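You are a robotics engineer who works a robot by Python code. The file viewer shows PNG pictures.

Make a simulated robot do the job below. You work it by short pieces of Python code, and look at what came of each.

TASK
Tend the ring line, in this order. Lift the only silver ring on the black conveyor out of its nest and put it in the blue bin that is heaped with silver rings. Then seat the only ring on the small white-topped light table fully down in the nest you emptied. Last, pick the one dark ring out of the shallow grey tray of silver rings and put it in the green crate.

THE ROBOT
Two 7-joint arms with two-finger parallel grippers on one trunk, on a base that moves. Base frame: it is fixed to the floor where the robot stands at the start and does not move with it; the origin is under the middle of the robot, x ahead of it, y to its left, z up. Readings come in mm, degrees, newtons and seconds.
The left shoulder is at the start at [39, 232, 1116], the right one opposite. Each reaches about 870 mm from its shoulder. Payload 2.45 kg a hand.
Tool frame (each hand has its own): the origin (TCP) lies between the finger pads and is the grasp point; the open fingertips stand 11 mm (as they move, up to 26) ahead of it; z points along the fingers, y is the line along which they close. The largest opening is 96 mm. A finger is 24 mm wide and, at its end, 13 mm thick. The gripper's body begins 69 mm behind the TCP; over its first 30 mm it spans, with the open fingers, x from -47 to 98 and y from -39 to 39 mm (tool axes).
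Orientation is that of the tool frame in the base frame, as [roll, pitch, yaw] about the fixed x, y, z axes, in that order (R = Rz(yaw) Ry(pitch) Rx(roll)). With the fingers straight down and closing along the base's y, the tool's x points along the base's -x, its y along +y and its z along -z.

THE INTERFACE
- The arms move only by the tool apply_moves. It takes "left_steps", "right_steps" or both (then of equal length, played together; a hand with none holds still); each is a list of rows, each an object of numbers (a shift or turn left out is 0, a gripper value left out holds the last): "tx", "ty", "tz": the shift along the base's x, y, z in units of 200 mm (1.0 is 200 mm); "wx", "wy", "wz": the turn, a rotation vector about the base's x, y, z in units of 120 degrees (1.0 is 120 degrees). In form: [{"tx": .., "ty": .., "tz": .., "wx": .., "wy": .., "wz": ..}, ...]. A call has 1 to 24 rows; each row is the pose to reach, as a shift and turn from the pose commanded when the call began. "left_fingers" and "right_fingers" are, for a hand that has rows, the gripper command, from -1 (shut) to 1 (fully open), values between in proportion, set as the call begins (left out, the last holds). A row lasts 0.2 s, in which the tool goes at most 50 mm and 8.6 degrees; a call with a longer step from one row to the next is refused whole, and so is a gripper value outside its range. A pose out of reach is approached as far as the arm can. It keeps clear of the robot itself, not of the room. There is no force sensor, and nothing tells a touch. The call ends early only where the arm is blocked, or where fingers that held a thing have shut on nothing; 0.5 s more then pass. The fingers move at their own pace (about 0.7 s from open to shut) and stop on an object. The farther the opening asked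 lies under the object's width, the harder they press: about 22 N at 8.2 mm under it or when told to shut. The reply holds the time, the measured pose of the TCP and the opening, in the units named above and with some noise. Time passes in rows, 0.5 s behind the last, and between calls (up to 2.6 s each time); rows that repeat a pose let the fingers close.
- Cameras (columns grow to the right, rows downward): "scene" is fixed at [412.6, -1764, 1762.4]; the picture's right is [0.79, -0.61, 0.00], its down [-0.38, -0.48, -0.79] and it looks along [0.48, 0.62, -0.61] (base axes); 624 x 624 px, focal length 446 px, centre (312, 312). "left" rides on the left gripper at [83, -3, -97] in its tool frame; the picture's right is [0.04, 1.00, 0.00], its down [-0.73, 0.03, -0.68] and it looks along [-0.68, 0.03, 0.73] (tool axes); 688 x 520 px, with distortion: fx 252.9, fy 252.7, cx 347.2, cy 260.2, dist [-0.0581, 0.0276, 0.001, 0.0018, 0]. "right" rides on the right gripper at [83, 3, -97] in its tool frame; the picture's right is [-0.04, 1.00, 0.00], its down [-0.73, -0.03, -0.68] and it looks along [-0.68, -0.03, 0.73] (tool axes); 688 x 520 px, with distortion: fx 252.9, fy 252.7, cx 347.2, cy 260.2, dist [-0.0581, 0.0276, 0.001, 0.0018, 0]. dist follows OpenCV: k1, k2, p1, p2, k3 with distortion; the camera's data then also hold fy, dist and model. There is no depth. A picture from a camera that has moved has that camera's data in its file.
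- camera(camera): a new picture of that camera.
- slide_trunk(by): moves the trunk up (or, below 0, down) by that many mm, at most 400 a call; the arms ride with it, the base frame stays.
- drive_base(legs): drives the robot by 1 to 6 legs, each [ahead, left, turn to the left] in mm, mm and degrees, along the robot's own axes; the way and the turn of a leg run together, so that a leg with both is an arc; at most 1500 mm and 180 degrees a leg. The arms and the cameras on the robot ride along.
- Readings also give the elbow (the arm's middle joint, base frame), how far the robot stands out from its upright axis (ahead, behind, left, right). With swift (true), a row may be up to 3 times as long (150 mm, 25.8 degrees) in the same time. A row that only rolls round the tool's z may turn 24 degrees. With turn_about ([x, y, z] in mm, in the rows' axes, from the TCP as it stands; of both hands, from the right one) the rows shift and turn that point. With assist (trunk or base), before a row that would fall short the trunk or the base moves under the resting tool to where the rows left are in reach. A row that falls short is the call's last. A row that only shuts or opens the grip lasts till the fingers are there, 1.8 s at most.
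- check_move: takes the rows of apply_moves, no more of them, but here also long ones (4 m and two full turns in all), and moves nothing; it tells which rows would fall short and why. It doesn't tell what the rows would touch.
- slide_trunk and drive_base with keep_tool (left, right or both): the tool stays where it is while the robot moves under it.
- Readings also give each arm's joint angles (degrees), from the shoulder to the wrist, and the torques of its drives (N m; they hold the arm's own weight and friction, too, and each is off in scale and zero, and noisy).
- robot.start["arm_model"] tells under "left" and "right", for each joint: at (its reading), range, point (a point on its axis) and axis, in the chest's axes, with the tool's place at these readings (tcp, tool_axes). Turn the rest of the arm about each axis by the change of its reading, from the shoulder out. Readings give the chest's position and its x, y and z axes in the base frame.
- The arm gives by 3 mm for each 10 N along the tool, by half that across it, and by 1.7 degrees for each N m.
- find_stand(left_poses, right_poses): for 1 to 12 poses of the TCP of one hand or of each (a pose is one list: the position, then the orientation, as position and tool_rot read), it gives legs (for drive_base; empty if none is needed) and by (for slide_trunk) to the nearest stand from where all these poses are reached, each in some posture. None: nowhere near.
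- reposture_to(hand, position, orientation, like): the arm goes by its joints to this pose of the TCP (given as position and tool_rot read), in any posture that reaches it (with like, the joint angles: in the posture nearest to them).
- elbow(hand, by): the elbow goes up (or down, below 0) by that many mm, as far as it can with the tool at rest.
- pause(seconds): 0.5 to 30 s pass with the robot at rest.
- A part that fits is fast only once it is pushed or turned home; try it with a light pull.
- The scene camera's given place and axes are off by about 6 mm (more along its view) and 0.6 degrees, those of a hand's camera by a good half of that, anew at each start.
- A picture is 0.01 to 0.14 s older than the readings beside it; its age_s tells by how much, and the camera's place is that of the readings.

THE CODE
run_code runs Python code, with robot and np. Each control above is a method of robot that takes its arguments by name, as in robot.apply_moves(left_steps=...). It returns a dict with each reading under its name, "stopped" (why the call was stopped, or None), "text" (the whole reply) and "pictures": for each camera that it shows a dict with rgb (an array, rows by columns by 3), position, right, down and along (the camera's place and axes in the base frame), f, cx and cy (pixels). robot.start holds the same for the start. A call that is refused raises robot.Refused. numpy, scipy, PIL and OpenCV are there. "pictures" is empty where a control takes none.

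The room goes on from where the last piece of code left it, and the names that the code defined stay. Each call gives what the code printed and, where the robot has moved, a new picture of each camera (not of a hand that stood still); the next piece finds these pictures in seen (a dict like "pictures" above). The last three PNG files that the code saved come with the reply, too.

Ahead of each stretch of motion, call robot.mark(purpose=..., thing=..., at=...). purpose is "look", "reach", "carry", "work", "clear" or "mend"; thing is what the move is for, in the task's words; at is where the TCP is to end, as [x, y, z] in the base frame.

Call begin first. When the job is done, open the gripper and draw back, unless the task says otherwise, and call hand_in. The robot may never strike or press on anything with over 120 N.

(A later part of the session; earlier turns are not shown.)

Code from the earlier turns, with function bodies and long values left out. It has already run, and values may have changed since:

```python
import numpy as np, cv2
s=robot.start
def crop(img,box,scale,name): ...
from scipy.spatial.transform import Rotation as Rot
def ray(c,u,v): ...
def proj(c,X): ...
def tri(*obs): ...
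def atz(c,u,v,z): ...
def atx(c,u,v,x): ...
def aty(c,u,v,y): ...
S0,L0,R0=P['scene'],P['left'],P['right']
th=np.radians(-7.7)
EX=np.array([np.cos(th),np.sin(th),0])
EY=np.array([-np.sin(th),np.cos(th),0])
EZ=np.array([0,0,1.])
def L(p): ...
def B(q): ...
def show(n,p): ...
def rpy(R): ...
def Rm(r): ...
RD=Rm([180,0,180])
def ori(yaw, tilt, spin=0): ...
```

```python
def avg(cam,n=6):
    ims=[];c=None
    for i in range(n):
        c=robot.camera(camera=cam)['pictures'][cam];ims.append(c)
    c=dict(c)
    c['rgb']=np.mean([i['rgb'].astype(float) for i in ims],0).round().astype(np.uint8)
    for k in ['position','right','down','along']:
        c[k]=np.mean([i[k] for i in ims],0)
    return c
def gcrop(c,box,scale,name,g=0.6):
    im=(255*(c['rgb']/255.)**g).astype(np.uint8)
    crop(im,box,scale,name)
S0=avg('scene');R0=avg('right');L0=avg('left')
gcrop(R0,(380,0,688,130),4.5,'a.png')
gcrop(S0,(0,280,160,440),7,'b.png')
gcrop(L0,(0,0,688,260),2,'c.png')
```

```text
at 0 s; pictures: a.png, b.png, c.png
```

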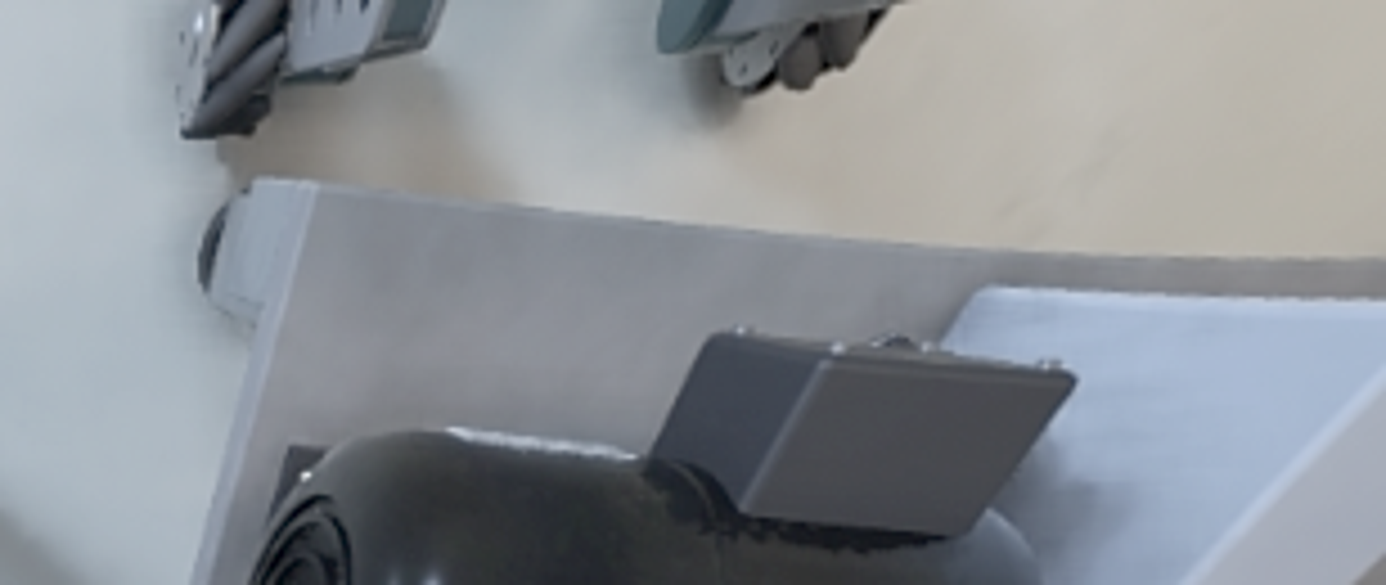

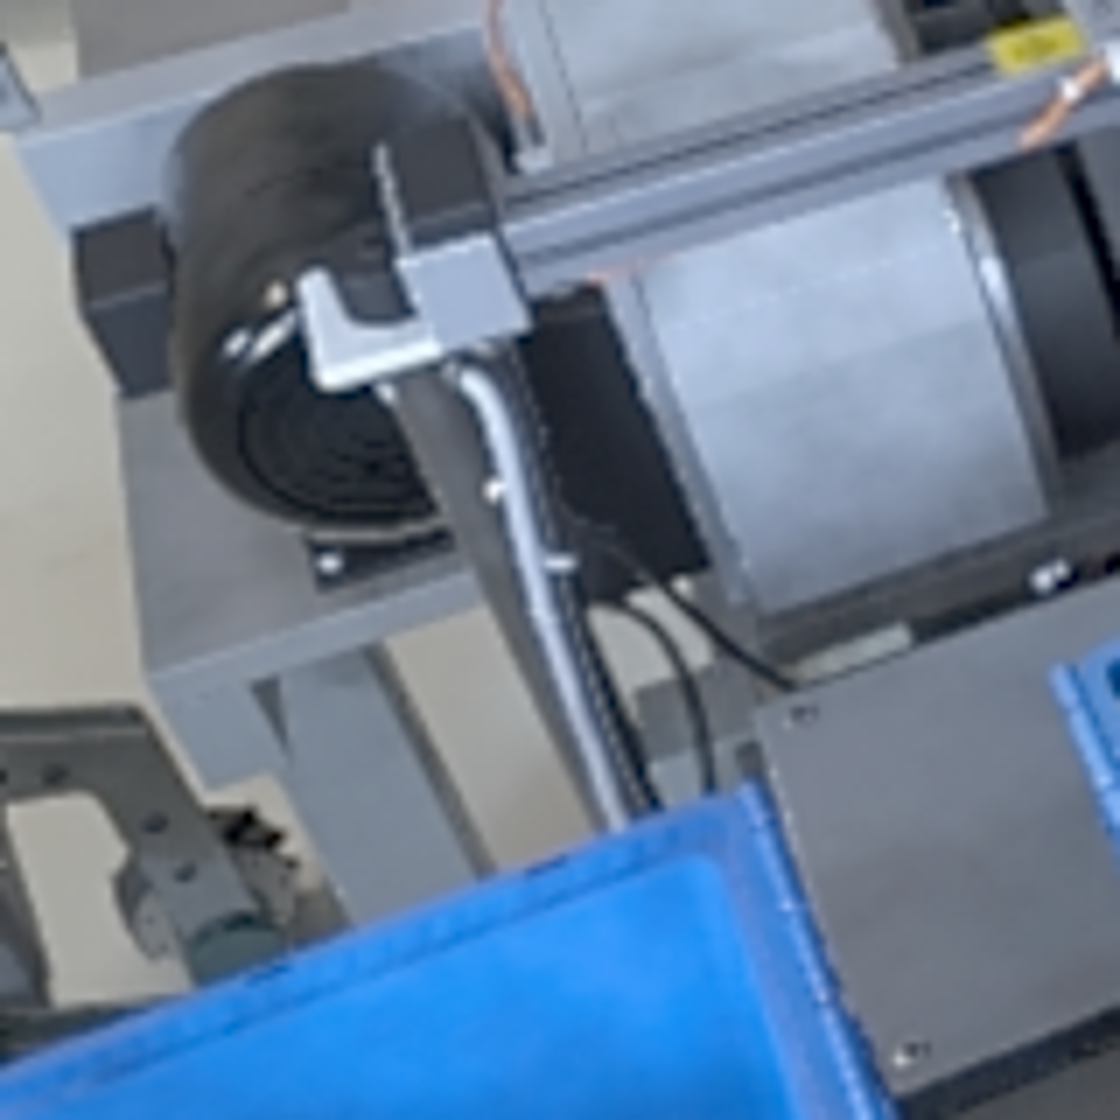

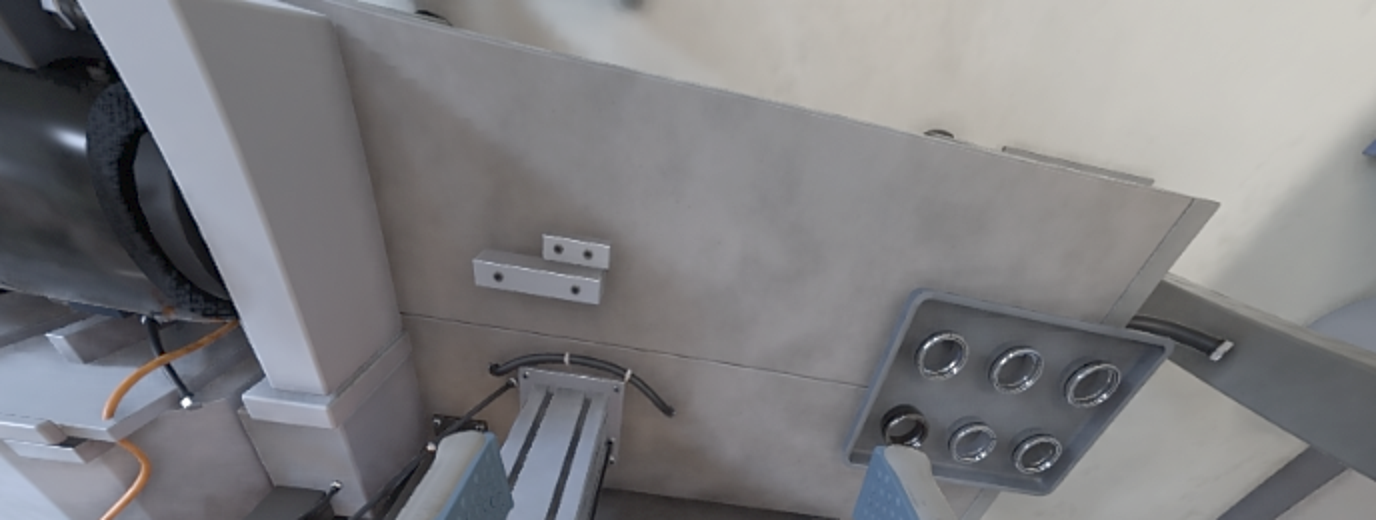

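```python
AM=robot.start['arm_model']
def fk(hand,q,full=False):
    m=AM[hand];R=np.eye(3);t=np.zeros(3);pts=[]
    for a,p,q0,qq in zip(m['axis'],m['point'],m['at'],q):
        a=np.array(a);a=a/np.linalg.norm(a);p=np.array(p)
        pts.append(R@p+t)
        r=Rot.from_rotvec(a*np.radians(qq-q0)).as_matrix()
        t=t+R@(p-r@p);R=R@r
    T=R@np.array(m['tcp'])+t;RT=R@np.array(m['tool_axes']).T
    return (T,RT,np.array(pts)) if full else (T,RT)
for n,c,u,v,z in [('Rwheel out',R0,420,29,50),('Rwheel in',R0,440,28,50),('Lwheel',R0,545,19,30),('Lwheel',R0,570,14,50),('foot',R0,428,55,0),('footL',L0,215,7,0),('footL2',L0,469,67,0),('Lwheel',L0,312,2,30)]:
    show(n,atz(c,u,v,z))
print('table corner',tri((S0,21.3,376.5),(R0,449.5,40.5)))
print('box corner',tri((S0,12.5,322.5),(R0,563,80)))
print('box corner2',tri((S0,10.3,313),(R0,619,83)))
import time
for p in [[845,-160,905],[1166,-195,840],[700,-1000,900]]:
    for tilt in [30,45,55,65]:
        t=time.time()
        r=robot.find_stand(right_poses=[p+list(rpy(ori(0,tilt,180)))])
        print(p,tilt,r['legs'],r['by'],round(time.time()-t,1))
```

```text
Rwheel out [ 268.6 -221.7   50. ] line [ 296. -184.   50.]
Rwheel in [ 268.8 -156.    50. ] line [ 287. -119.   50.]
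Lwheel [265.7 187.4  30. ] line [238. 221.  30.]
Lwheel [261.  247.2  50. ] line [226. 280.  50.]
foot [ 340.4 -170.6    0. ] line [ 360. -123.    0.]
footL [ 305.2 -145.     0. ] line [ 322. -103.    0.]
footL2 [428.6 762.5   0. ] line [323. 813.   0.]
Lwheel [282.  182.5  30. ] line [255. 219.  30.]
table corner (array([ 283.1, -302.5,  648.2]), [3.1, 3.1])
box corner (array([ 325.4, -202.1,  799. ]), [0.8, 0.8])
box corner2 (array([ 331.1, -134.4,  797.6]), [1.2, 1.2])
[845, -160, 905] 30 [[225.0, 150.0, 0.0]] 0.0 0.3
[845, -160, 905] 45 [[150.0, 150.0, 0.0]] 0.0 0.1
[845, -160, 905] 55 [[150.0, 150.0, 0.0]] 0.0 0.1
[845, -160, 905] 65 [[75.0, -75.0, 0.0]] -200.0 0.1
[1166, -195, 840] 30 None None 0.2
[1166, -195, 840] 45 [[225.0, 150.0, 0.0], [0.0, 0.0, 30.0]] -200.0 0.2
[1166, -195, 840] 55 [[225.0, 75.0, 0.0], [0.0, 0.0, 30.0]] -100.0 0.2
[1166, -195, 840] 65 [[225.0, 150.0, 0.0], [0.0, 0.0, 30.0]] -200.0 0.2
[700, -1000, 900] 30 [[150.0, -450.0, 0.0]] 0.0 0.2
[700, -1000, 900] 45 [[150.0, -450.0, 0.0]] 0.0 0.2
[700, -1000, 900] 55 [[150.0, -450.0, 0.0]] 0.0 0.2
[700, -1000, 900] 65 [[75.0, -450.0, 0.0]] 0.0 0.2
at 0 s; pictures: scene
```

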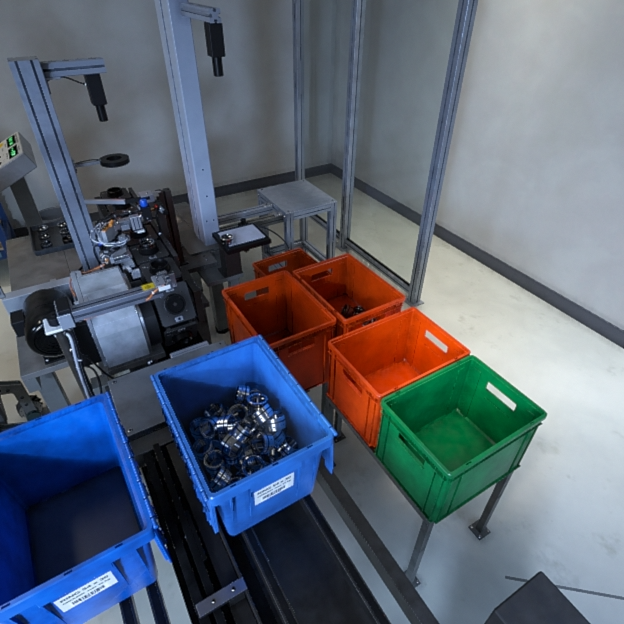

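```python
def row(p0,R0_,p,R):
    d=(np.array(p,float)-p0)/200;w=Rot.from_matrix(R@R0_.T).as_rotvec(degrees=True)/120
    return dict(tx=d[0],ty=d[1],tz=d[2],wx=w[0],wy=w[1],wz=w[2])
pr=np.array(s['right_position']);Rr=Rm(s['right_tool_rot'])
for x,z in [(650,900),(700,900),(750,700),(800,600),(900,500),(700,400)]:
    r=robot.check_move(right_steps=[row(pr,Rr,[x,-232,z],Rr)])
    print(x,z,r['text'],'\n')
print(r.keys())
```

```text
650 900 right hand would fall short: row 1 (row 1: joint 1, 2 at its end (1 is at the shoulder); short by 54.0 mm and 0.0 degrees; another posture of the arm reaches the last pose; with assist the robot looks for a place from which the rows are in reach) 

700 900 right hand would fall short: row 1 (row 1: joint 1, 2 at its end (1 is at the shoulder); short by 99.0 mm and 0.0 degrees; another posture of the arm reaches the last pose; with assist the robot looks for a place from which the rows are in reach) 

750 700 right hand would fall short: row 1 (row 1: joint 1, 2 at its end (1 is at the shoulder); short by 220.0 mm and 0.0 degrees; the last pose is in reach with the trunk moved by -200.0 mm; with assist the robot looks for a place from which the rows are in reach) 

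800 600 right hand would fall short: row 1 (row 1: joint 1, 2 at its end (1 is at the shoulder); short by 316.0 mm and 0.0 degrees; no clear posture reaches the last pose from here; it does with the base 200.0 mm ahead and 0.0 to the left and the trunk moved by -150.0; with assist the robot looks for a place from which the rows are in reach) 

900 500 right hand would fall short: row 1 (row 1: joint 1, 2 at its end (1 is at the shoulder); short by 454.0 mm and 0.0 degrees; no clear posture reaches the last pose from here; it does with the base 300.0 mm ahead and 0.0 to the left and the trunk moved by -150.0; with assist the robot looks for a place from which the rows are in reach) 

700 400 right hand would fall short: row 1 (row 1: joint 1, 2 at its end (1 is at the shoulder); short by 394.0 mm and 0.0 degrees; the last pose is in reach with the trunk moved by -250.0 mm; with assist the robot looks for a place from which the rows are in reach) 

dict_keys(['stopped', 'text', 'right hand would fall short', 'pictures'])
at 0 s; pictures: scene
```

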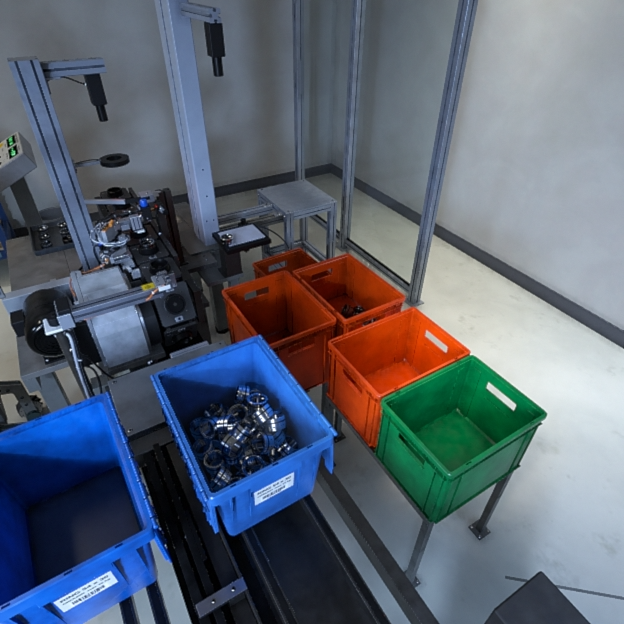

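```python
for z in [1200,1100,1000,900,800,700,620]:
    lo,hi=600,900;last=''
    while hi-lo>4:
        x=(lo+hi)/2
        t=robot.check_move(right_steps=[row(pr,Rr,[x,-232,z],Rr)])['text']
        if 'no clear posture' in t or 'no posture' in t: hi=x
        else: lo=x;last=t
    print(z+207,lo,last[last.find('degrees'):][:90])
```

```text
1407 684.375 degrees; the last pose is in reach with the trunk moved by 250.0 mm; with assist the robot
1307 686.71875 degrees; the last pose is in reach with the trunk moved by 150.0 mm; with assist the robot
1207 700.78125 degrees; the last pose is in reach with the trunk moved by -50.0 mm; with assist the robot
1107 735.9375 degrees; the last pose is in reach with the trunk moved by -200.0 mm; with assist the robo
1007 768.75 degrees; the last pose is in reach with the trunk moved by -250.0 mm; with assist the robo
907 782.8125 degrees; the last pose is in reach with the trunk moved by -250.0 mm; with assist the robo
827 785.15625 degrees; the last pose is in reach with the trunk moved by -250.0 mm; with assist the robo
at 0 s; pictures: scene
```

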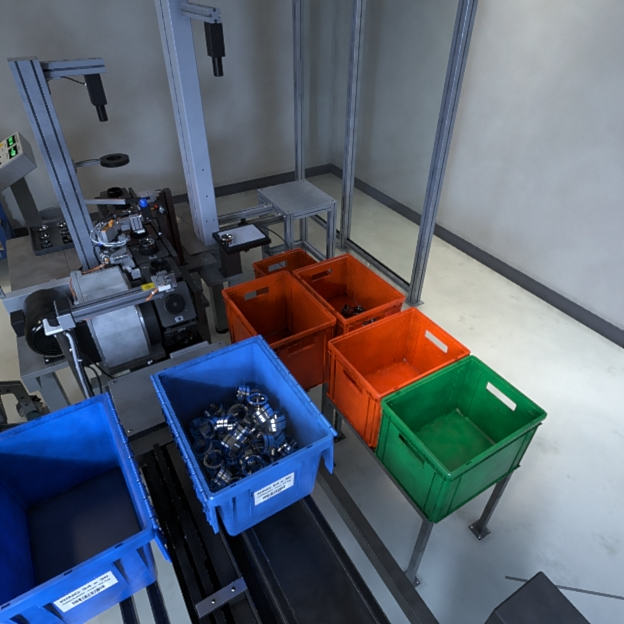

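```python
def Rz(a): return Rot.from_euler('z',a,degrees=True).as_matrix()
def frame_from_z(z):
    z=np.array(z,float);z/=np.linalg.norm(z);y=np.cross([0,0,1],z);y/=np.linalg.norm(y);return np.stack([np.cross(y,z),y,z],1)
def probe(x,y,h,sx=39,sz=1116,rad=845):
    out={}
    for hand,sg in [('left',1),('right',-1)]:
        S=np.array([x,y,0])+Rz(h)@np.array([sx,sg*232,sz]);ps=[]
        for d in [(0,sg,0.3),(-0.7,sg*0.7,0.2),(0.5,sg*0.1,1),(1,sg*0.3,0.3),(-0.6,sg*0.6,-0.3)]:
            F=Rz(h)@frame_from_z(d);ps.append(list(S+rad*F[:,2])+list(rpy(F)))
        out[hand+'_poses']=ps
    r=robot.find_stand(**out);return r['legs'],r['by']
for st in [(0,0,0),(150,150,0),(225,150,0),(300,150,0),(300,375,0),(375,375,0),(225,0,0),(225,75,0),(225,75,30),(225,150,30),(300,150,30),(225,150,45),(225,150,60),(225,225,60),(225,225,90),(300,225,90)]:
    print(st,probe(*st))
print(proj(S0,[[355,-465,1070],[355,-415,1070],[438,303,1080]]))
```

```text
(0, 0, 0) (None, None)
(150, 150, 0) (None, None)
(225, 150, 0) (None, None)
(300, 150, 0) (None, None)
(300, 375, 0) (None, None)
(375, 375, 0) (None, None)
(225, 0, 0) (None, None)
(225, 75, 0) (None, None)
(225, 75, 30) (None, None)
(225, 150, 30) (None, None)
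(300, 150, 30) (None, None)
(225, 150, 45) (None, None)
(225, 150, 60) (None, None)
(225, 225, 60) (None, None)
(225, 225, 90) (None, None)
(300, 225, 90) (None, None)
[[  1.87679018 289.39130442]
 [ -1.31254404 281.24124825]
 [-10.26705701 189.62792395]]
at 0 s; pictures: scene
```

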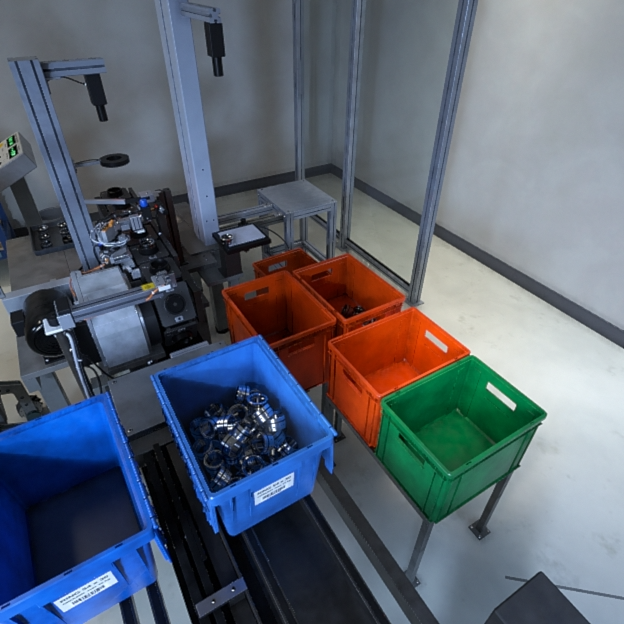

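```python
C0=np.array(s['chest position'])-np.array([2.3,-1.7,0])*0;CA=np.array(s['chest axes']).T
QS=[[90,90,0,25,0,0,0],[100,30,0,25,0,0,0],[140,30,0,25,0,0,0],[60,125,0,25,0,0,0],[-20,60,0,25,0,0,0]]
for q in QS: print((C0+CA@fk('right',q)[0]).round(),(C0+CA@fk('left',q)[0]).round())
def probe(x,y,h,qs=QS):
    out={}
    for hand in ['left','right']:
        ps=[]
        for q in qs:
            T,R=fk(hand,q);ps.append(list(np.array([x,y,0])+Rz(h)@(C0+CA@T))+list(rpy(Rz(h)@CA@R)))
        out[hand+'_poses']=ps
    r=robot.find_stand(**out);return r['legs'],r['by']
for q in QS: print(q,probe(0,0,0,[q]))
for st in [(0,0,0),(150,150,0),(225,150,0),(300,150,0),(300,375,0),(375,375,0),(225,0,0),(225,75,0),(225,75,30),(225,150,30),(300,150,30),(225,150,45),(225,150,60),(225,225,60),(225,225,90),(300,225,90)]:
    print(st,probe(*st))
```

```text
[   58. -1063.  1339.] [  58. 1063. 1339.]
[ 735. -647. 1400.] [ 735.  648. 1400.]
[ 389. -647. 1782.] [ 389.  648. 1782.]
[-223. -913. 1573.] [-223.  913. 1573.]
[  64. -951.  644.] [ 65. 952. 644.]
[90, 90, 0, 25, 0, 0, 0] (None, None)
[100, 30, 0, 25, 0, 0, 0] ([[225.0, 75.0, 0.0], [0.0, 0.0, 30.0]], 100.0)
[140, 30, 0, 25, 0, 0, 0] ([], 200.0)
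[60, 125, 0, 25, 0, 0, 0] ([[-150.0, 0.0, 0.0]], 200.0)
[-20, 60, 0, 25, 0, 0, 0] ([[-75.0, 0.0, 0.0]], -200.0)
(0, 0, 0) (None, None)
(150, 150, 0) (None, None)
(225, 150, 0) (None, None)
(300, 150, 0) (None, None)
(300, 375, 0) (None, None)
(375, 375, 0) (None, None)
(225, 0, 0) (None, None)
(225, 75, 0) (None, None)
(225, 75, 30) (None, None)
(225, 150, 30) (None, None)
(300, 150, 30) (None, None)
(225, 150, 45) (None, None)
(225, 150, 60) (None, None)
(225, 225, 60) (None, None)
(225, 225, 90) (None, None)
(300, 225, 90) (None, None)
at 0 s; pictures: scene
```

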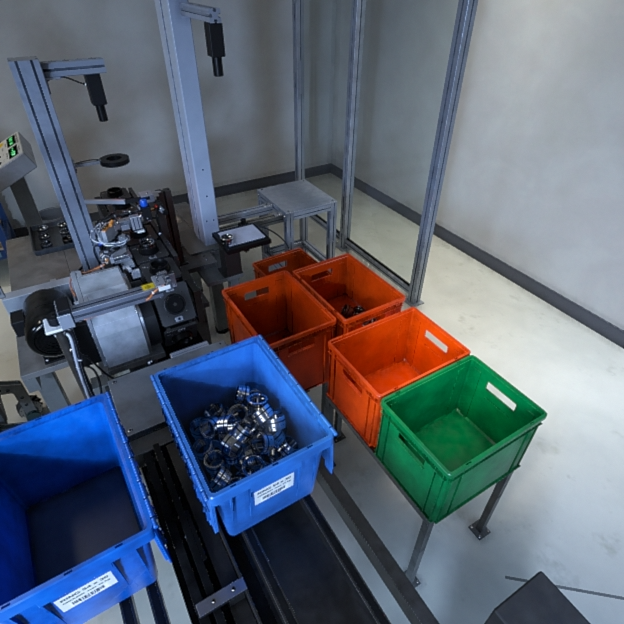

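```python
for e in [32,38,45,55]:
    QS=[[90,80,0,e,0,0,0],[100,30,0,e,0,0,0],[140,30,0,e,0,0,0],[60,125,0,e,0,0,0],[-20,60,0,e,0,0,0]]
    r=probe(0,0,0,QS);print(e,r,np.linalg.norm(fk('right',QS[0])[0]-[16.3,-231.7,1.2]))
    if r[0] is not None: break
for st in [(150,150,0),(225,150,0),(300,150,0),(300,375,0),(375,375,0),(225,0,0),(225,75,0),(225,75,30),(225,150,30),(300,150,30),(225,150,45),(225,150,60),(225,225,60),(225,225,90),(300,225,90)]:
    print(st,probe(*st,QS))
```

```text
32 (None, None) 851.225372175582
38 (None, None) 841.2166438550626
45 (None, None) 826.7705136111521
55 ([], 0.0) 801.081374479457
(150, 150, 0) ([[150.0, 150.0, 0.0]], 0.0)
(225, 150, 0) ([[225.0, 150.0, 0.0]], 0.0)
(300, 150, 0) (None, None)
(300, 375, 0) (None, None)
(375, 375, 0) (None, None)
(225, 0, 0) (None, None)
(225, 75, 0) (None, None)
(225, 75, 30) ([[225.0, 75.0, 0.0], [0.0, 0.0, 30.0]], 0.0)
(225, 150, 30) ([[225.0, 150.0, 0.0], [0.0, 0.0, 30.0]], 0.0)
(300, 150, 30) (None, None)
(225, 150, 45) (None, None)
(225, 150, 60) (None, None)
(225, 225, 60) (None, None)
(225, 225, 90) ([[225.0, 225.0, 0.0], [0.0, 0.0, 90.0]], 0.0)
(300, 225, 90) (None, None)
at 0 s; pictures: scene
```

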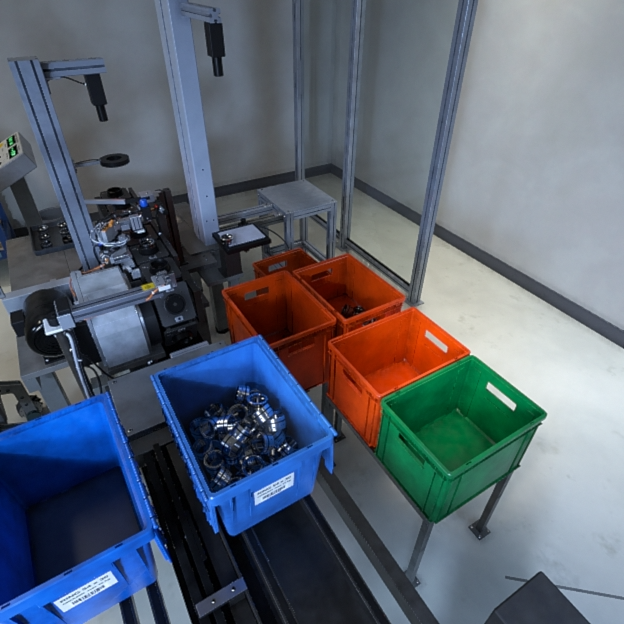

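```python
from scipy.optimize import least_squares
def chest_at(x,y,h,dz=0,dx=0,dp=0):
    return np.array([x,y,dz])+Rz(h)@(C0+[dx,0,0]), Rz(h)@Rot.from_euler('y',dp,degrees=True).as_matrix()@CA
def chest_of(r): return np.array(r['chest position']),np.array(r['chest axes']).T
def ik(hand,ch,p,R,q0,elbow=None,we=0.02):
    c,A=ch;lo,hi=np.array(AM[hand]['range']).T
    def f(q):
        T,RT,pts=fk(hand,q,True)
        e=[c+A@T-p,Rot.from_matrix(A@RT@R.T).as_rotvec(degrees=True)*4,(q-q0)*0.003]
        if elbow is not None:e.append((c+A@pts[3]-elbow)*we)
        return np.concatenate(e)
    r=least_squares(f,np.clip(q0,lo+1,hi-1),bounds=(lo,hi))
    T,RT,pts=fk(hand,r.x,True)
    return r.x,np.linalg.norm(r.fun[:6]),(c+pts@A.T)
def allik(hand,ch,p,R,elbow,n=12):
    rng=np.random.default_rng(0);lo,hi=np.array(AM[hand]['range']).T;out=[]
    for i in range(n):
        q,e,pts=ik(hand,ch,np.array(p,float),R,rng.uniform(lo,hi),np.array(elbow))
        q,e,pts=ik(hand,ch,np.array(p,float),R,q,np.array(elbow))
        if e<3 and not any(np.abs(q-o).max()<15 for o in out):
            out.append(q);print('  ',q.round(),round(e,1),'elbow',pts[3].round(),'wrist',pts[5].round())
print('panel',tri((S0,36,166),(L0,649,322)))
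ch=chest_at(215,110,30)
print('pre');allik('right',ch,[800,-260,1120],ori(60,45,180),[480,-400,1200])
print('nest');allik('right',ch,[845,-165,905],ori(65,45,180),[520,-380,1150])
print('lt');allik('right',ch,[1166,-195,845],ori(-9,58,180),[700,-200,1120])
```

```text
panel (array([664.6, 775. , 974.9]), [13.3, 13.3])
pre
   [ 72. 117. -55.  92. -44.  75. -51.] 0.0 elbow [ 420. -405. 1184.] wrist [ 727. -386. 1266.]
   [-66.  71. 105.  92. -63.  90. -40.] 0.0 elbow [ 459. -403. 1096.] wrist [ 727. -386. 1266.]
   [ 170.   26.  109.   92.   51.   80. -123.] 0.1 elbow [ 526. -179. 1400.] wrist [ 727. -387. 1266.]
nest
   [-66.  74.  66.  98. -60.  54. -55.] 0.0 elbow [ 482. -394. 1082.] wrist [ 783. -297. 1051.]
   [ 58. 105. -73.  98. 141. -42. 112.] 0.0 elbow [ 497. -387. 1159.] wrist [ 783. -297. 1051.]
   [ 58. 105. -73.  98. -39.  42. -68.] 0.0 elbow [ 497. -387. 1158.] wrist [ 783. -297. 1051.]
   [ 170.   54.  138.   98.   33.   40. -123.] 0.1 elbow [ 569. -289. 1287.] wrist [ 783. -297. 1051.]
lt
   [  89.   47. -137.   27.  -91.   12.   53.] 0.1 elbow [ 695. -153. 1066.] wrist [ 993. -167.  954.]
   [  89.   47. -136.   27.   89.  -12. -127.] 0.1 elbow [ 695. -153. 1066.] wrist [ 993. -168.  955.]
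   [ 91.  31. 147.  26.  85.  10. -49.] 0.0 elbow [ 704.  -96. 1067.] wrist [ 993. -168.  955.]
at 0 s; pictures: none, as the robot has not moved
```

```python
from scipy.spatial.transform import Slerp
def state(n=4):
    rs=[robot.camera(camera='scene') for i in range(n)]
    return rs
r=robot.camera(camera='right');print(r['text']);print(r.keys())
print(np.array([robot.camera(camera='right')['pictures']['right']['position'] for i in range(5)]))
def twist(a,b):
    # a,b = (x,y,heading) -> leg
    d=Rz(-a[2])[:2,:2]@(np.array(b[:2],float)-a[:2]);t=np.radians(b[2]-a[2])
    if abs(t)>1e-4: d=Rz(-np.degrees(t)/2)[:2,:2]@d*(t/2)/np.sin(t/2)
    return [float(d[0]),float(d[1]),float(b[2]-a[2])]
def arc(a,leg,n=20):
    out=[];p=np.array(a[:2],float);h=a[2]
    for i in range(n):
        p=p+Rz(h+leg[2]/n/2)[:2,:2]@np.array(leg[:2])/n;h+=leg[2]/n;out.append((p[0],p[1],h))
    return out
def SB(x,y,hl): p=B([x,y,0]);return (p[0],p[1],hl-7.7)
OBS=[(B([322,-160,0]),0),(B([322,-85,0]),0),(B([400,-85,0]),0),(B([400,-160,0]),0),(B([503,-395,0]),38),(B([306,-753,0]),38)]
def clear(st):
    o=[]
    for p,rad in OBS:
        d=np.abs(Rz(-st[2])[:2,:2]@(p[:2]-st[:2]))-[275,228]
        o.append((np.linalg.norm(np.maximum(d,0))+min(d.max(),0))-rad)
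    return round(min(o))
stB=SB(70,-385,55);leg=twist((0,0,0),stB);print(stB,leg,[clear(a) for a in arc((0,0,0),leg)])
chB=chest_at(*stB)
print('nest');allik('right',chB,[845,-165,905],ori(60,45,180),[520,-600,1200])
print('bin');allik('right',chB,[690,-1020,850],ori(-50,25,180),[350,-850,1200])
def path(p0,R0_,wps,vmax=45,wmax=8.2,nmin=1,ease=True):
    # wps: [(p,R),...]; corners are rounded by a spline
    ps=[np.array(p0,float)]+[np.array(p,float) for p,R in wps];Rs=Rot.from_matrix([R0_]+[R for p,R in wps])
    seg=[max(np.linalg.norm(ps[i+1]-ps[i])/vmax,np.degrees((Rs[i+1]*Rs[i].inv()).magnitude())/wmax,1e-3) for i in range(len(wps))]
    t=np.r_[0,np.cumsum(seg)];sl=Slerp(t,Rs);ps=np.array(ps)
    n=max(nmin,int(np.ceil(t[-1]+(1 if ease else 0))))
    w=np.ones(n)
    if ease and n>2: w[0]=w[-1]=0.5
    u=np.minimum(np.cumsum(w)/w.sum()*t[-1],t[-1])
    return [(np.array([np.interp(a,t,ps[:,k]) for k in range(3)]),sl(a).as_matrix()) for a in u]
def rows(p0,R0_,pl): return [{k:float(v) for k,v in row(p0,R0_,p,R).items()} for p,R in pl]
pl=path(pr,Rr,[([350,-465,1125],ori(30,10,180))]);print(len(pl))
print(robot.check_move(right_steps=rows(pr,Rr,pl))['text'])
```

```text
taken
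dict_keys(['stopped', 'text', 'taken', 'pictures'])
[[ 272.9 -462.4 1167.6]
 [ 272.9 -462.4 1167.6]
 [ 272.9 -462.4 1167.6]
 [ 272.9 -462.4 1167.6]
 [ 272.9 -462.4 1167.6]]
(np.float64(17.7841425939961), np.float64(-390.90756486949243), 47.3) [-144.5925956833269, -375.79113543144393, 47.3] [22, 21, 21, 20, 21, 21, 22, 23, 24, 25, 27, 29, 31, 34, 37, 40, 43, 46, 50, 54]
nest
   [-66. 137.  33.  58. 156. -22. 143.] 0.1 elbow [ 551. -484. 1176.] wrist [ 772. -292. 1051.]
   [ 107.   48. -129.   58.  -50.   26.  -22.] 0.1 elbow [ 557. -505. 1149.] wrist [ 772. -291. 1051.]
   [114.  11. 147.  58.  90.  43. -92.] 0.1 elbow [ 494. -338. 1199.] wrist [ 772. -292. 1051.]
bin
   [  67.  116. -107.   58.  -71.   42.   39.] 0.0 elbow [ 374. -822. 1165.] wrist [ 634. -953. 1037.]
   [ -66.   58.   77.   58.   65.  -67. -143.] 0.0 elbow [ 338. -837. 1058.] wrist [ 634. -953. 1037.]
   [ -66.   58.   77.   58. -115.   67.   37.] 0.0 elbow [ 338. -837. 1058.] wrist [ 634. -953. 1037.]
   [170.  70.  88.  58.  27.  29. -11.] 0.0 elbow [ 474. -731. 1199.] wrist [ 634. -953. 1037.]
20
every row is in reach
at 0 s; pictures: scene
```

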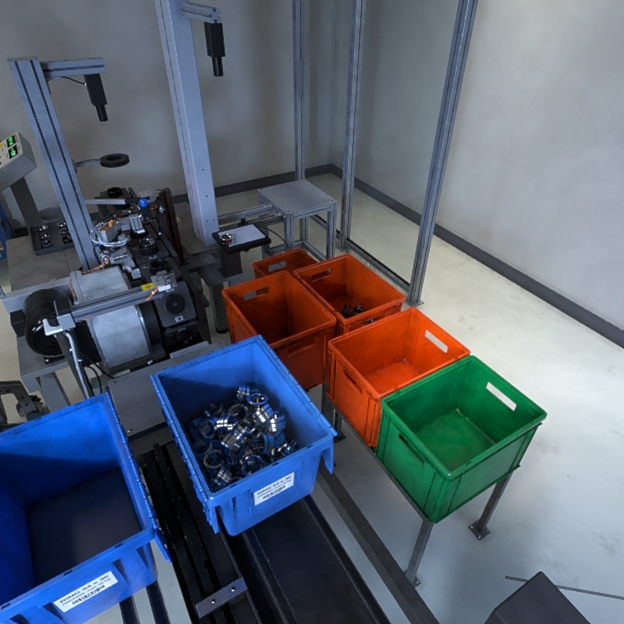

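```python
last=dict(s)
def upd(r,v=True):
    global last
    last.update({k:x for k,x in r.items() if k!='pictures'})
    if v: print(r['text'])
    return r
robot.mark(purpose='reach',thing='silver ring on the black conveyor',at=[845,-165,905])
r=upd(robot.apply_moves(right_steps=rows(pr,Rr,pl)))
R1=avg('right',3);gcrop(R1,(0,0,688,520),2,'a.png',0.8)
```

```text
time: 5.2
left_position: [438.1, 303.7, 1079.3]
left_tool_rot: [179.9, -0.1, -180.0]
left_opening: 96.2
left_joint angles: [100.5, 58.8, -66.8, 108.2, -77.9, 115.3, -127.3]
left_joint torques: [14.58, -0.66, 8.5, 0.14, 0.08, -0.03, 0.03]
left_elbow: [238.4, 512.2, 1146.7]
right_position: [348.9, -464.3, 1125.0]
right_tool_rot: [-180.0, -10.1, 29.9]
right_opening: 96.3
right_joint angles: [23.4, 132.8, -14.1, 109.8, -44.7, 75.4, -25.3]
right_joint torques: [4.85, 12.62, 7.29, -4.48, 0.2, -0.29, 0.04]
right_elbow: [-5.7, -491.1, 1339.8]
right joints allow a turn about the tool's z of: [210.0, -160.0]
trunk travel left (down, up): [-285.0, 282.0]
robot x, y, heading: [2.3, -1.7, -0.1]
stands out: [491.0, 275.0, 588.0, 565.0]
chest position: [21.1, -0.4, 1115.8]
chest axes: [[0.9957, 0.0001, -0.0922], [0.0, 1.0, 0.0005], [0.0922, -0.0005, 0.9957]]
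at 5 s; pictures: scene, right, a.png
```

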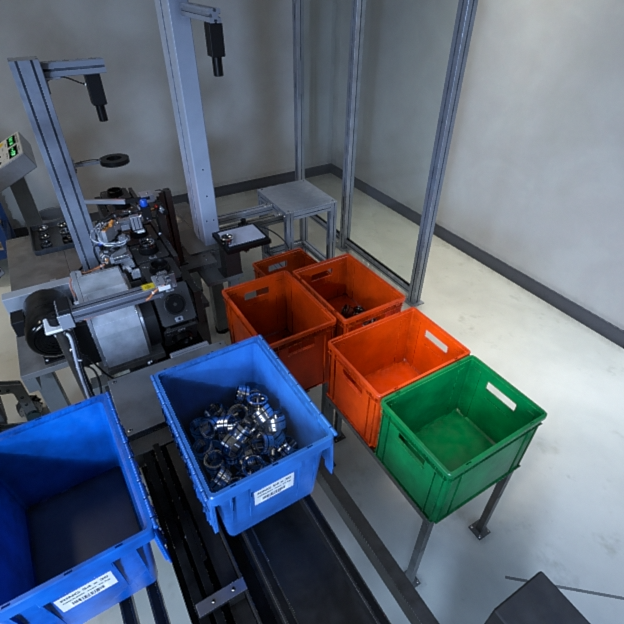

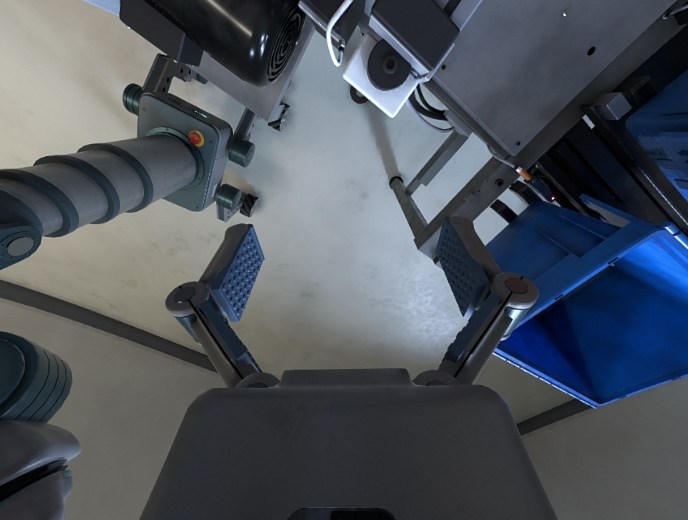

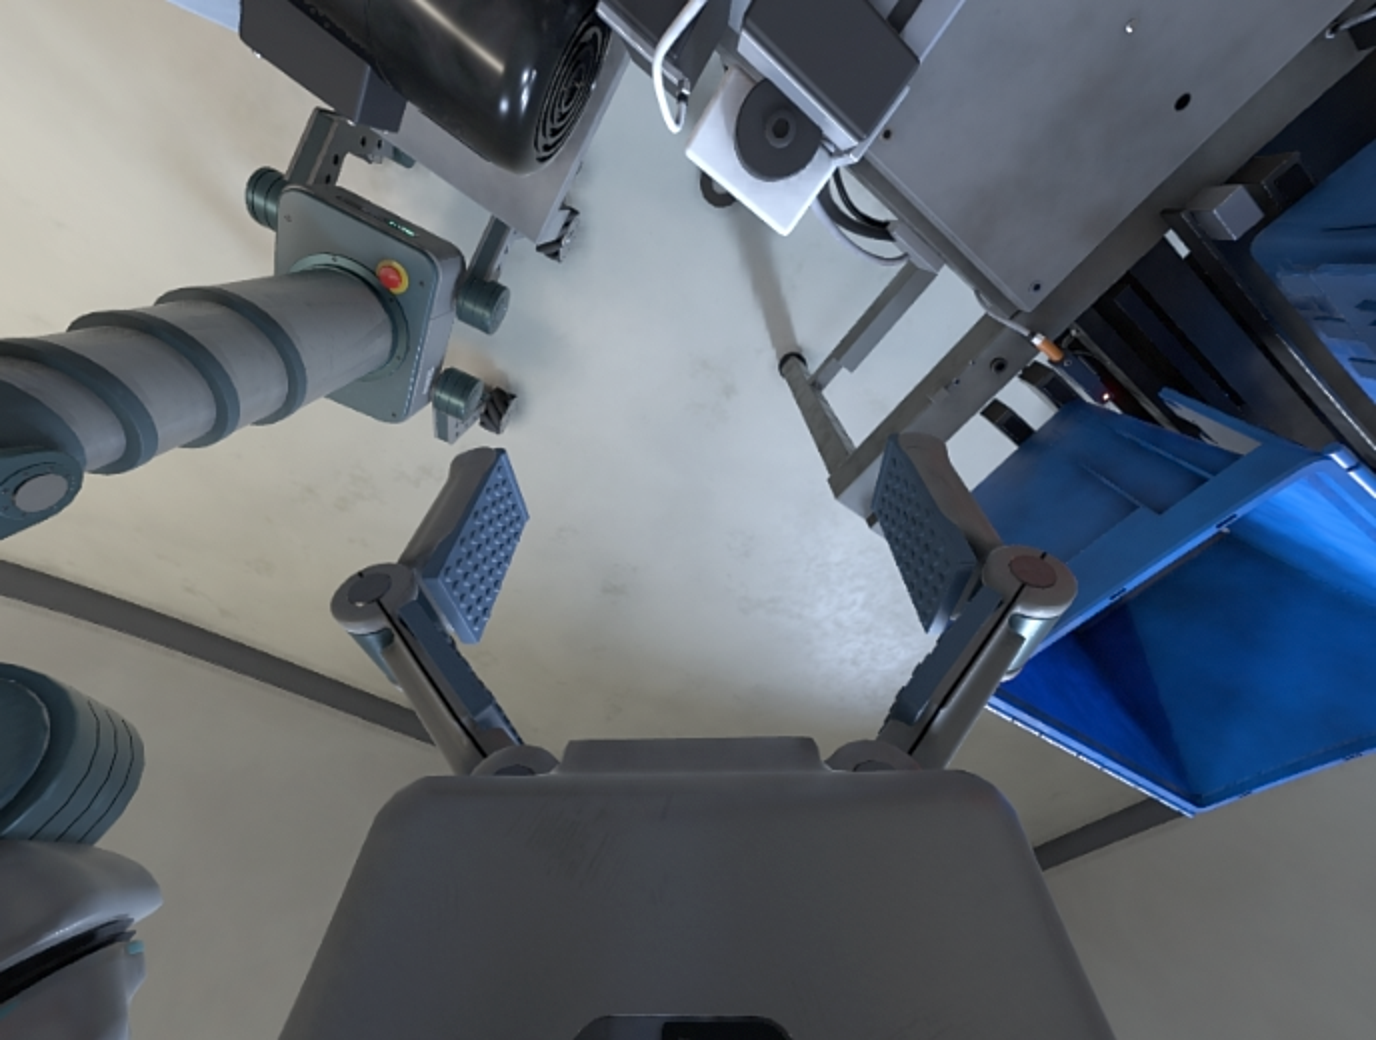

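```python
for n,u,v,z in [('wall',0,280,0),('wall',200,353,0),('wall2',518,424,0),('wall2',575,399,0),('foot',396,182,0),('post',358,95,0),('FRw',279,129,50),('FRw',290,105,50),('RRw',250,216,50),('RRw',259,198,50),('drum',250,161,200),('drum',256,146,200),('body',233,127,330),('body',203,211,330),('body',139,93,330)]:
    show(n,atz(R1,u,v,z))
def T(n,*o):
    X,e=tri(*o);print(n,X,'line',L(X),e);return X
T('beam bolt',(R1,499,182.5),(R0,174,145))
T('plate hole',(R1,518,143.7),(R0,204.7,184.5),(S0,130,431))
T('plate hole',(R1,443.5,67),(R0,307,191.7),(S0,114.7,382))
T('white',(R1,392.5,117),(R0,329,188),(S0,46.5,335))
T('white',(R1,343,77),(R0,390.5,192),(S0,43.5,319))
T('bin corner',(R1,668,223),(R0,45,260),(S0,108,393))
for z in [450,550,600]: show('beam end',atz(R1,416,244,z));show('beam end',atz(R1,436,262,z))
show('bin corner',atz(R1,596,408,930));show('bin corner',atz(R1,492,352,930))
```

```text
wall [-1465.3  1078.      0. ] line [-1597.   872.     0.]
wall [-1627.5  -168.2     0. ] line [-1590.  -385.     0.]
wall2 [-1253.5 -3268.      0. ] line [ -804. -3406.     0.]
wall2 [ -664.4 -3339.6     0. ] line [ -211. -3399.     0.]
foot [ 208.2 -792.7    0. ] line [ 313. -758.    0.]
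post [ 439.6 -453.4    0. ] line [ 496. -390.    0.]
FRw [ 175.9 -214.4   50. ] line [ 203. -189.   50.]
FRw [ 280.7 -223.8   50. ] line [ 308. -184.   50.]
RRw [-271.  -218.2   50. ] line [-239. -253.   50.]
RRw [-158.  -231.1   50. ] line [-126. -250.   50.]
drum [  43.7 -178.5  200. ] line [  67. -171.  200.]
drum [ 108.4 -183.3  200. ] line [ 132. -167.  200.]
body [ 167.6 -129.7  330. ] line [ 183. -106.  330.]
body [-176.4  -98.1  330. ] line [-162. -121.  330.]
body [127.  154.9 330. ] line [105. 171. 330.]
beam bolt [ 425.7 -825.4  636. ] line [ 532. -761.  636.] [0.0, 0.0]
plate hole [ 497.9 -776.2  671.5] line [ 597. -702.  672.] [4.7, 1.3, 5.3]
plate hole [ 525.3 -557.6  677.5] line [ 595. -482.  678.] [4.5, 1.6, 3.0]
white [ 408.7 -488.1  896.9] line [ 470. -429.  897.] [5.9, 1.1, 5.2]
white [ 416.2 -417.6  905.4] line [ 468. -358.  905.] [5.8, 4.5, 3.0]
bin corner [ 474.8 -866.1  931. ] line [ 587. -795.  931.] [4.4, 0.9, 3.6]
beam end [ 129.6 -846.9  450. ] line [ 242. -822.  450.]
beam end [ 102.3 -958.   450. ] line [ 230. -936.  450.]
beam end [ 164.8 -794.6  550. ] line [ 270. -765.  550.]
beam end [ 140.9 -891.6  550. ] line [ 259. -865.  550.]
beam end [ 182.4 -768.4  600. ] line [ 284. -737.  600.]
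beam end [ 160.3 -858.3  600. ] line [ 274. -829.  600.]
bin corner [  139.3 -1228.6   930. ] line [  303. -1199.   930.]
bin corner [ 175.5 -863.8  930. ] line [ 290. -832.  930.]
at 5 s; pictures: none, as the robot has not moved
```

```python
leg=twist(last['robot x, y, heading'],stB)
r=upd(robot.drive_base(legs=[leg]))
R2=avg('right',3);L2=avg('left',3)
gcrop(R2,(0,0,688,520),2,'a.png',0.8);gcrop(L2,(0,0,688,520),2,'b.png',0.8)
```

```text
time: 8.3
left_position: [89.2, 134.8, 1079.0]
left_tool_rot: [179.9, 0.0, -132.8]
left_opening: 96.2
left_joint angles: [100.5, 58.7, -66.8, 108.2, -77.9, 115.3, -127.2]
left_joint torques: [14.0, -0.05, 8.45, 0.44, 0.08, 0.03, 0.0]
left_elbow: [-199.2, 132.8, 1146.7]
right_position: [591.3, -452.0, 1125.7]
right_tool_rot: [-179.9, -10.1, 77.0]
right_opening: 96.3
right_joint angles: [23.3, 132.7, -14.1, 109.8, -44.7, 75.5, -25.3]
right_joint torques: [4.91, 12.71, 7.44, -4.4, 0.22, -0.32, 0.08]
right_elbow: [368.3, -727.6, 1342.8]
trunk travel left (down, up): [-285.0, 282.0]
robot x, y, heading: [13.5, -390.8, 47.2]
stands out: [491.0, 298.0, 587.0, 566.0]
chest position: [28.3, -374.9, 1116.8]
chest axes: [[0.6771, 0.73, -0.0925], [-0.7331, 0.6801, 0.0009], [0.0635, 0.0672, 0.9957]]
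at 8 s; pictures: scene, right, left, a.png, b.png
```

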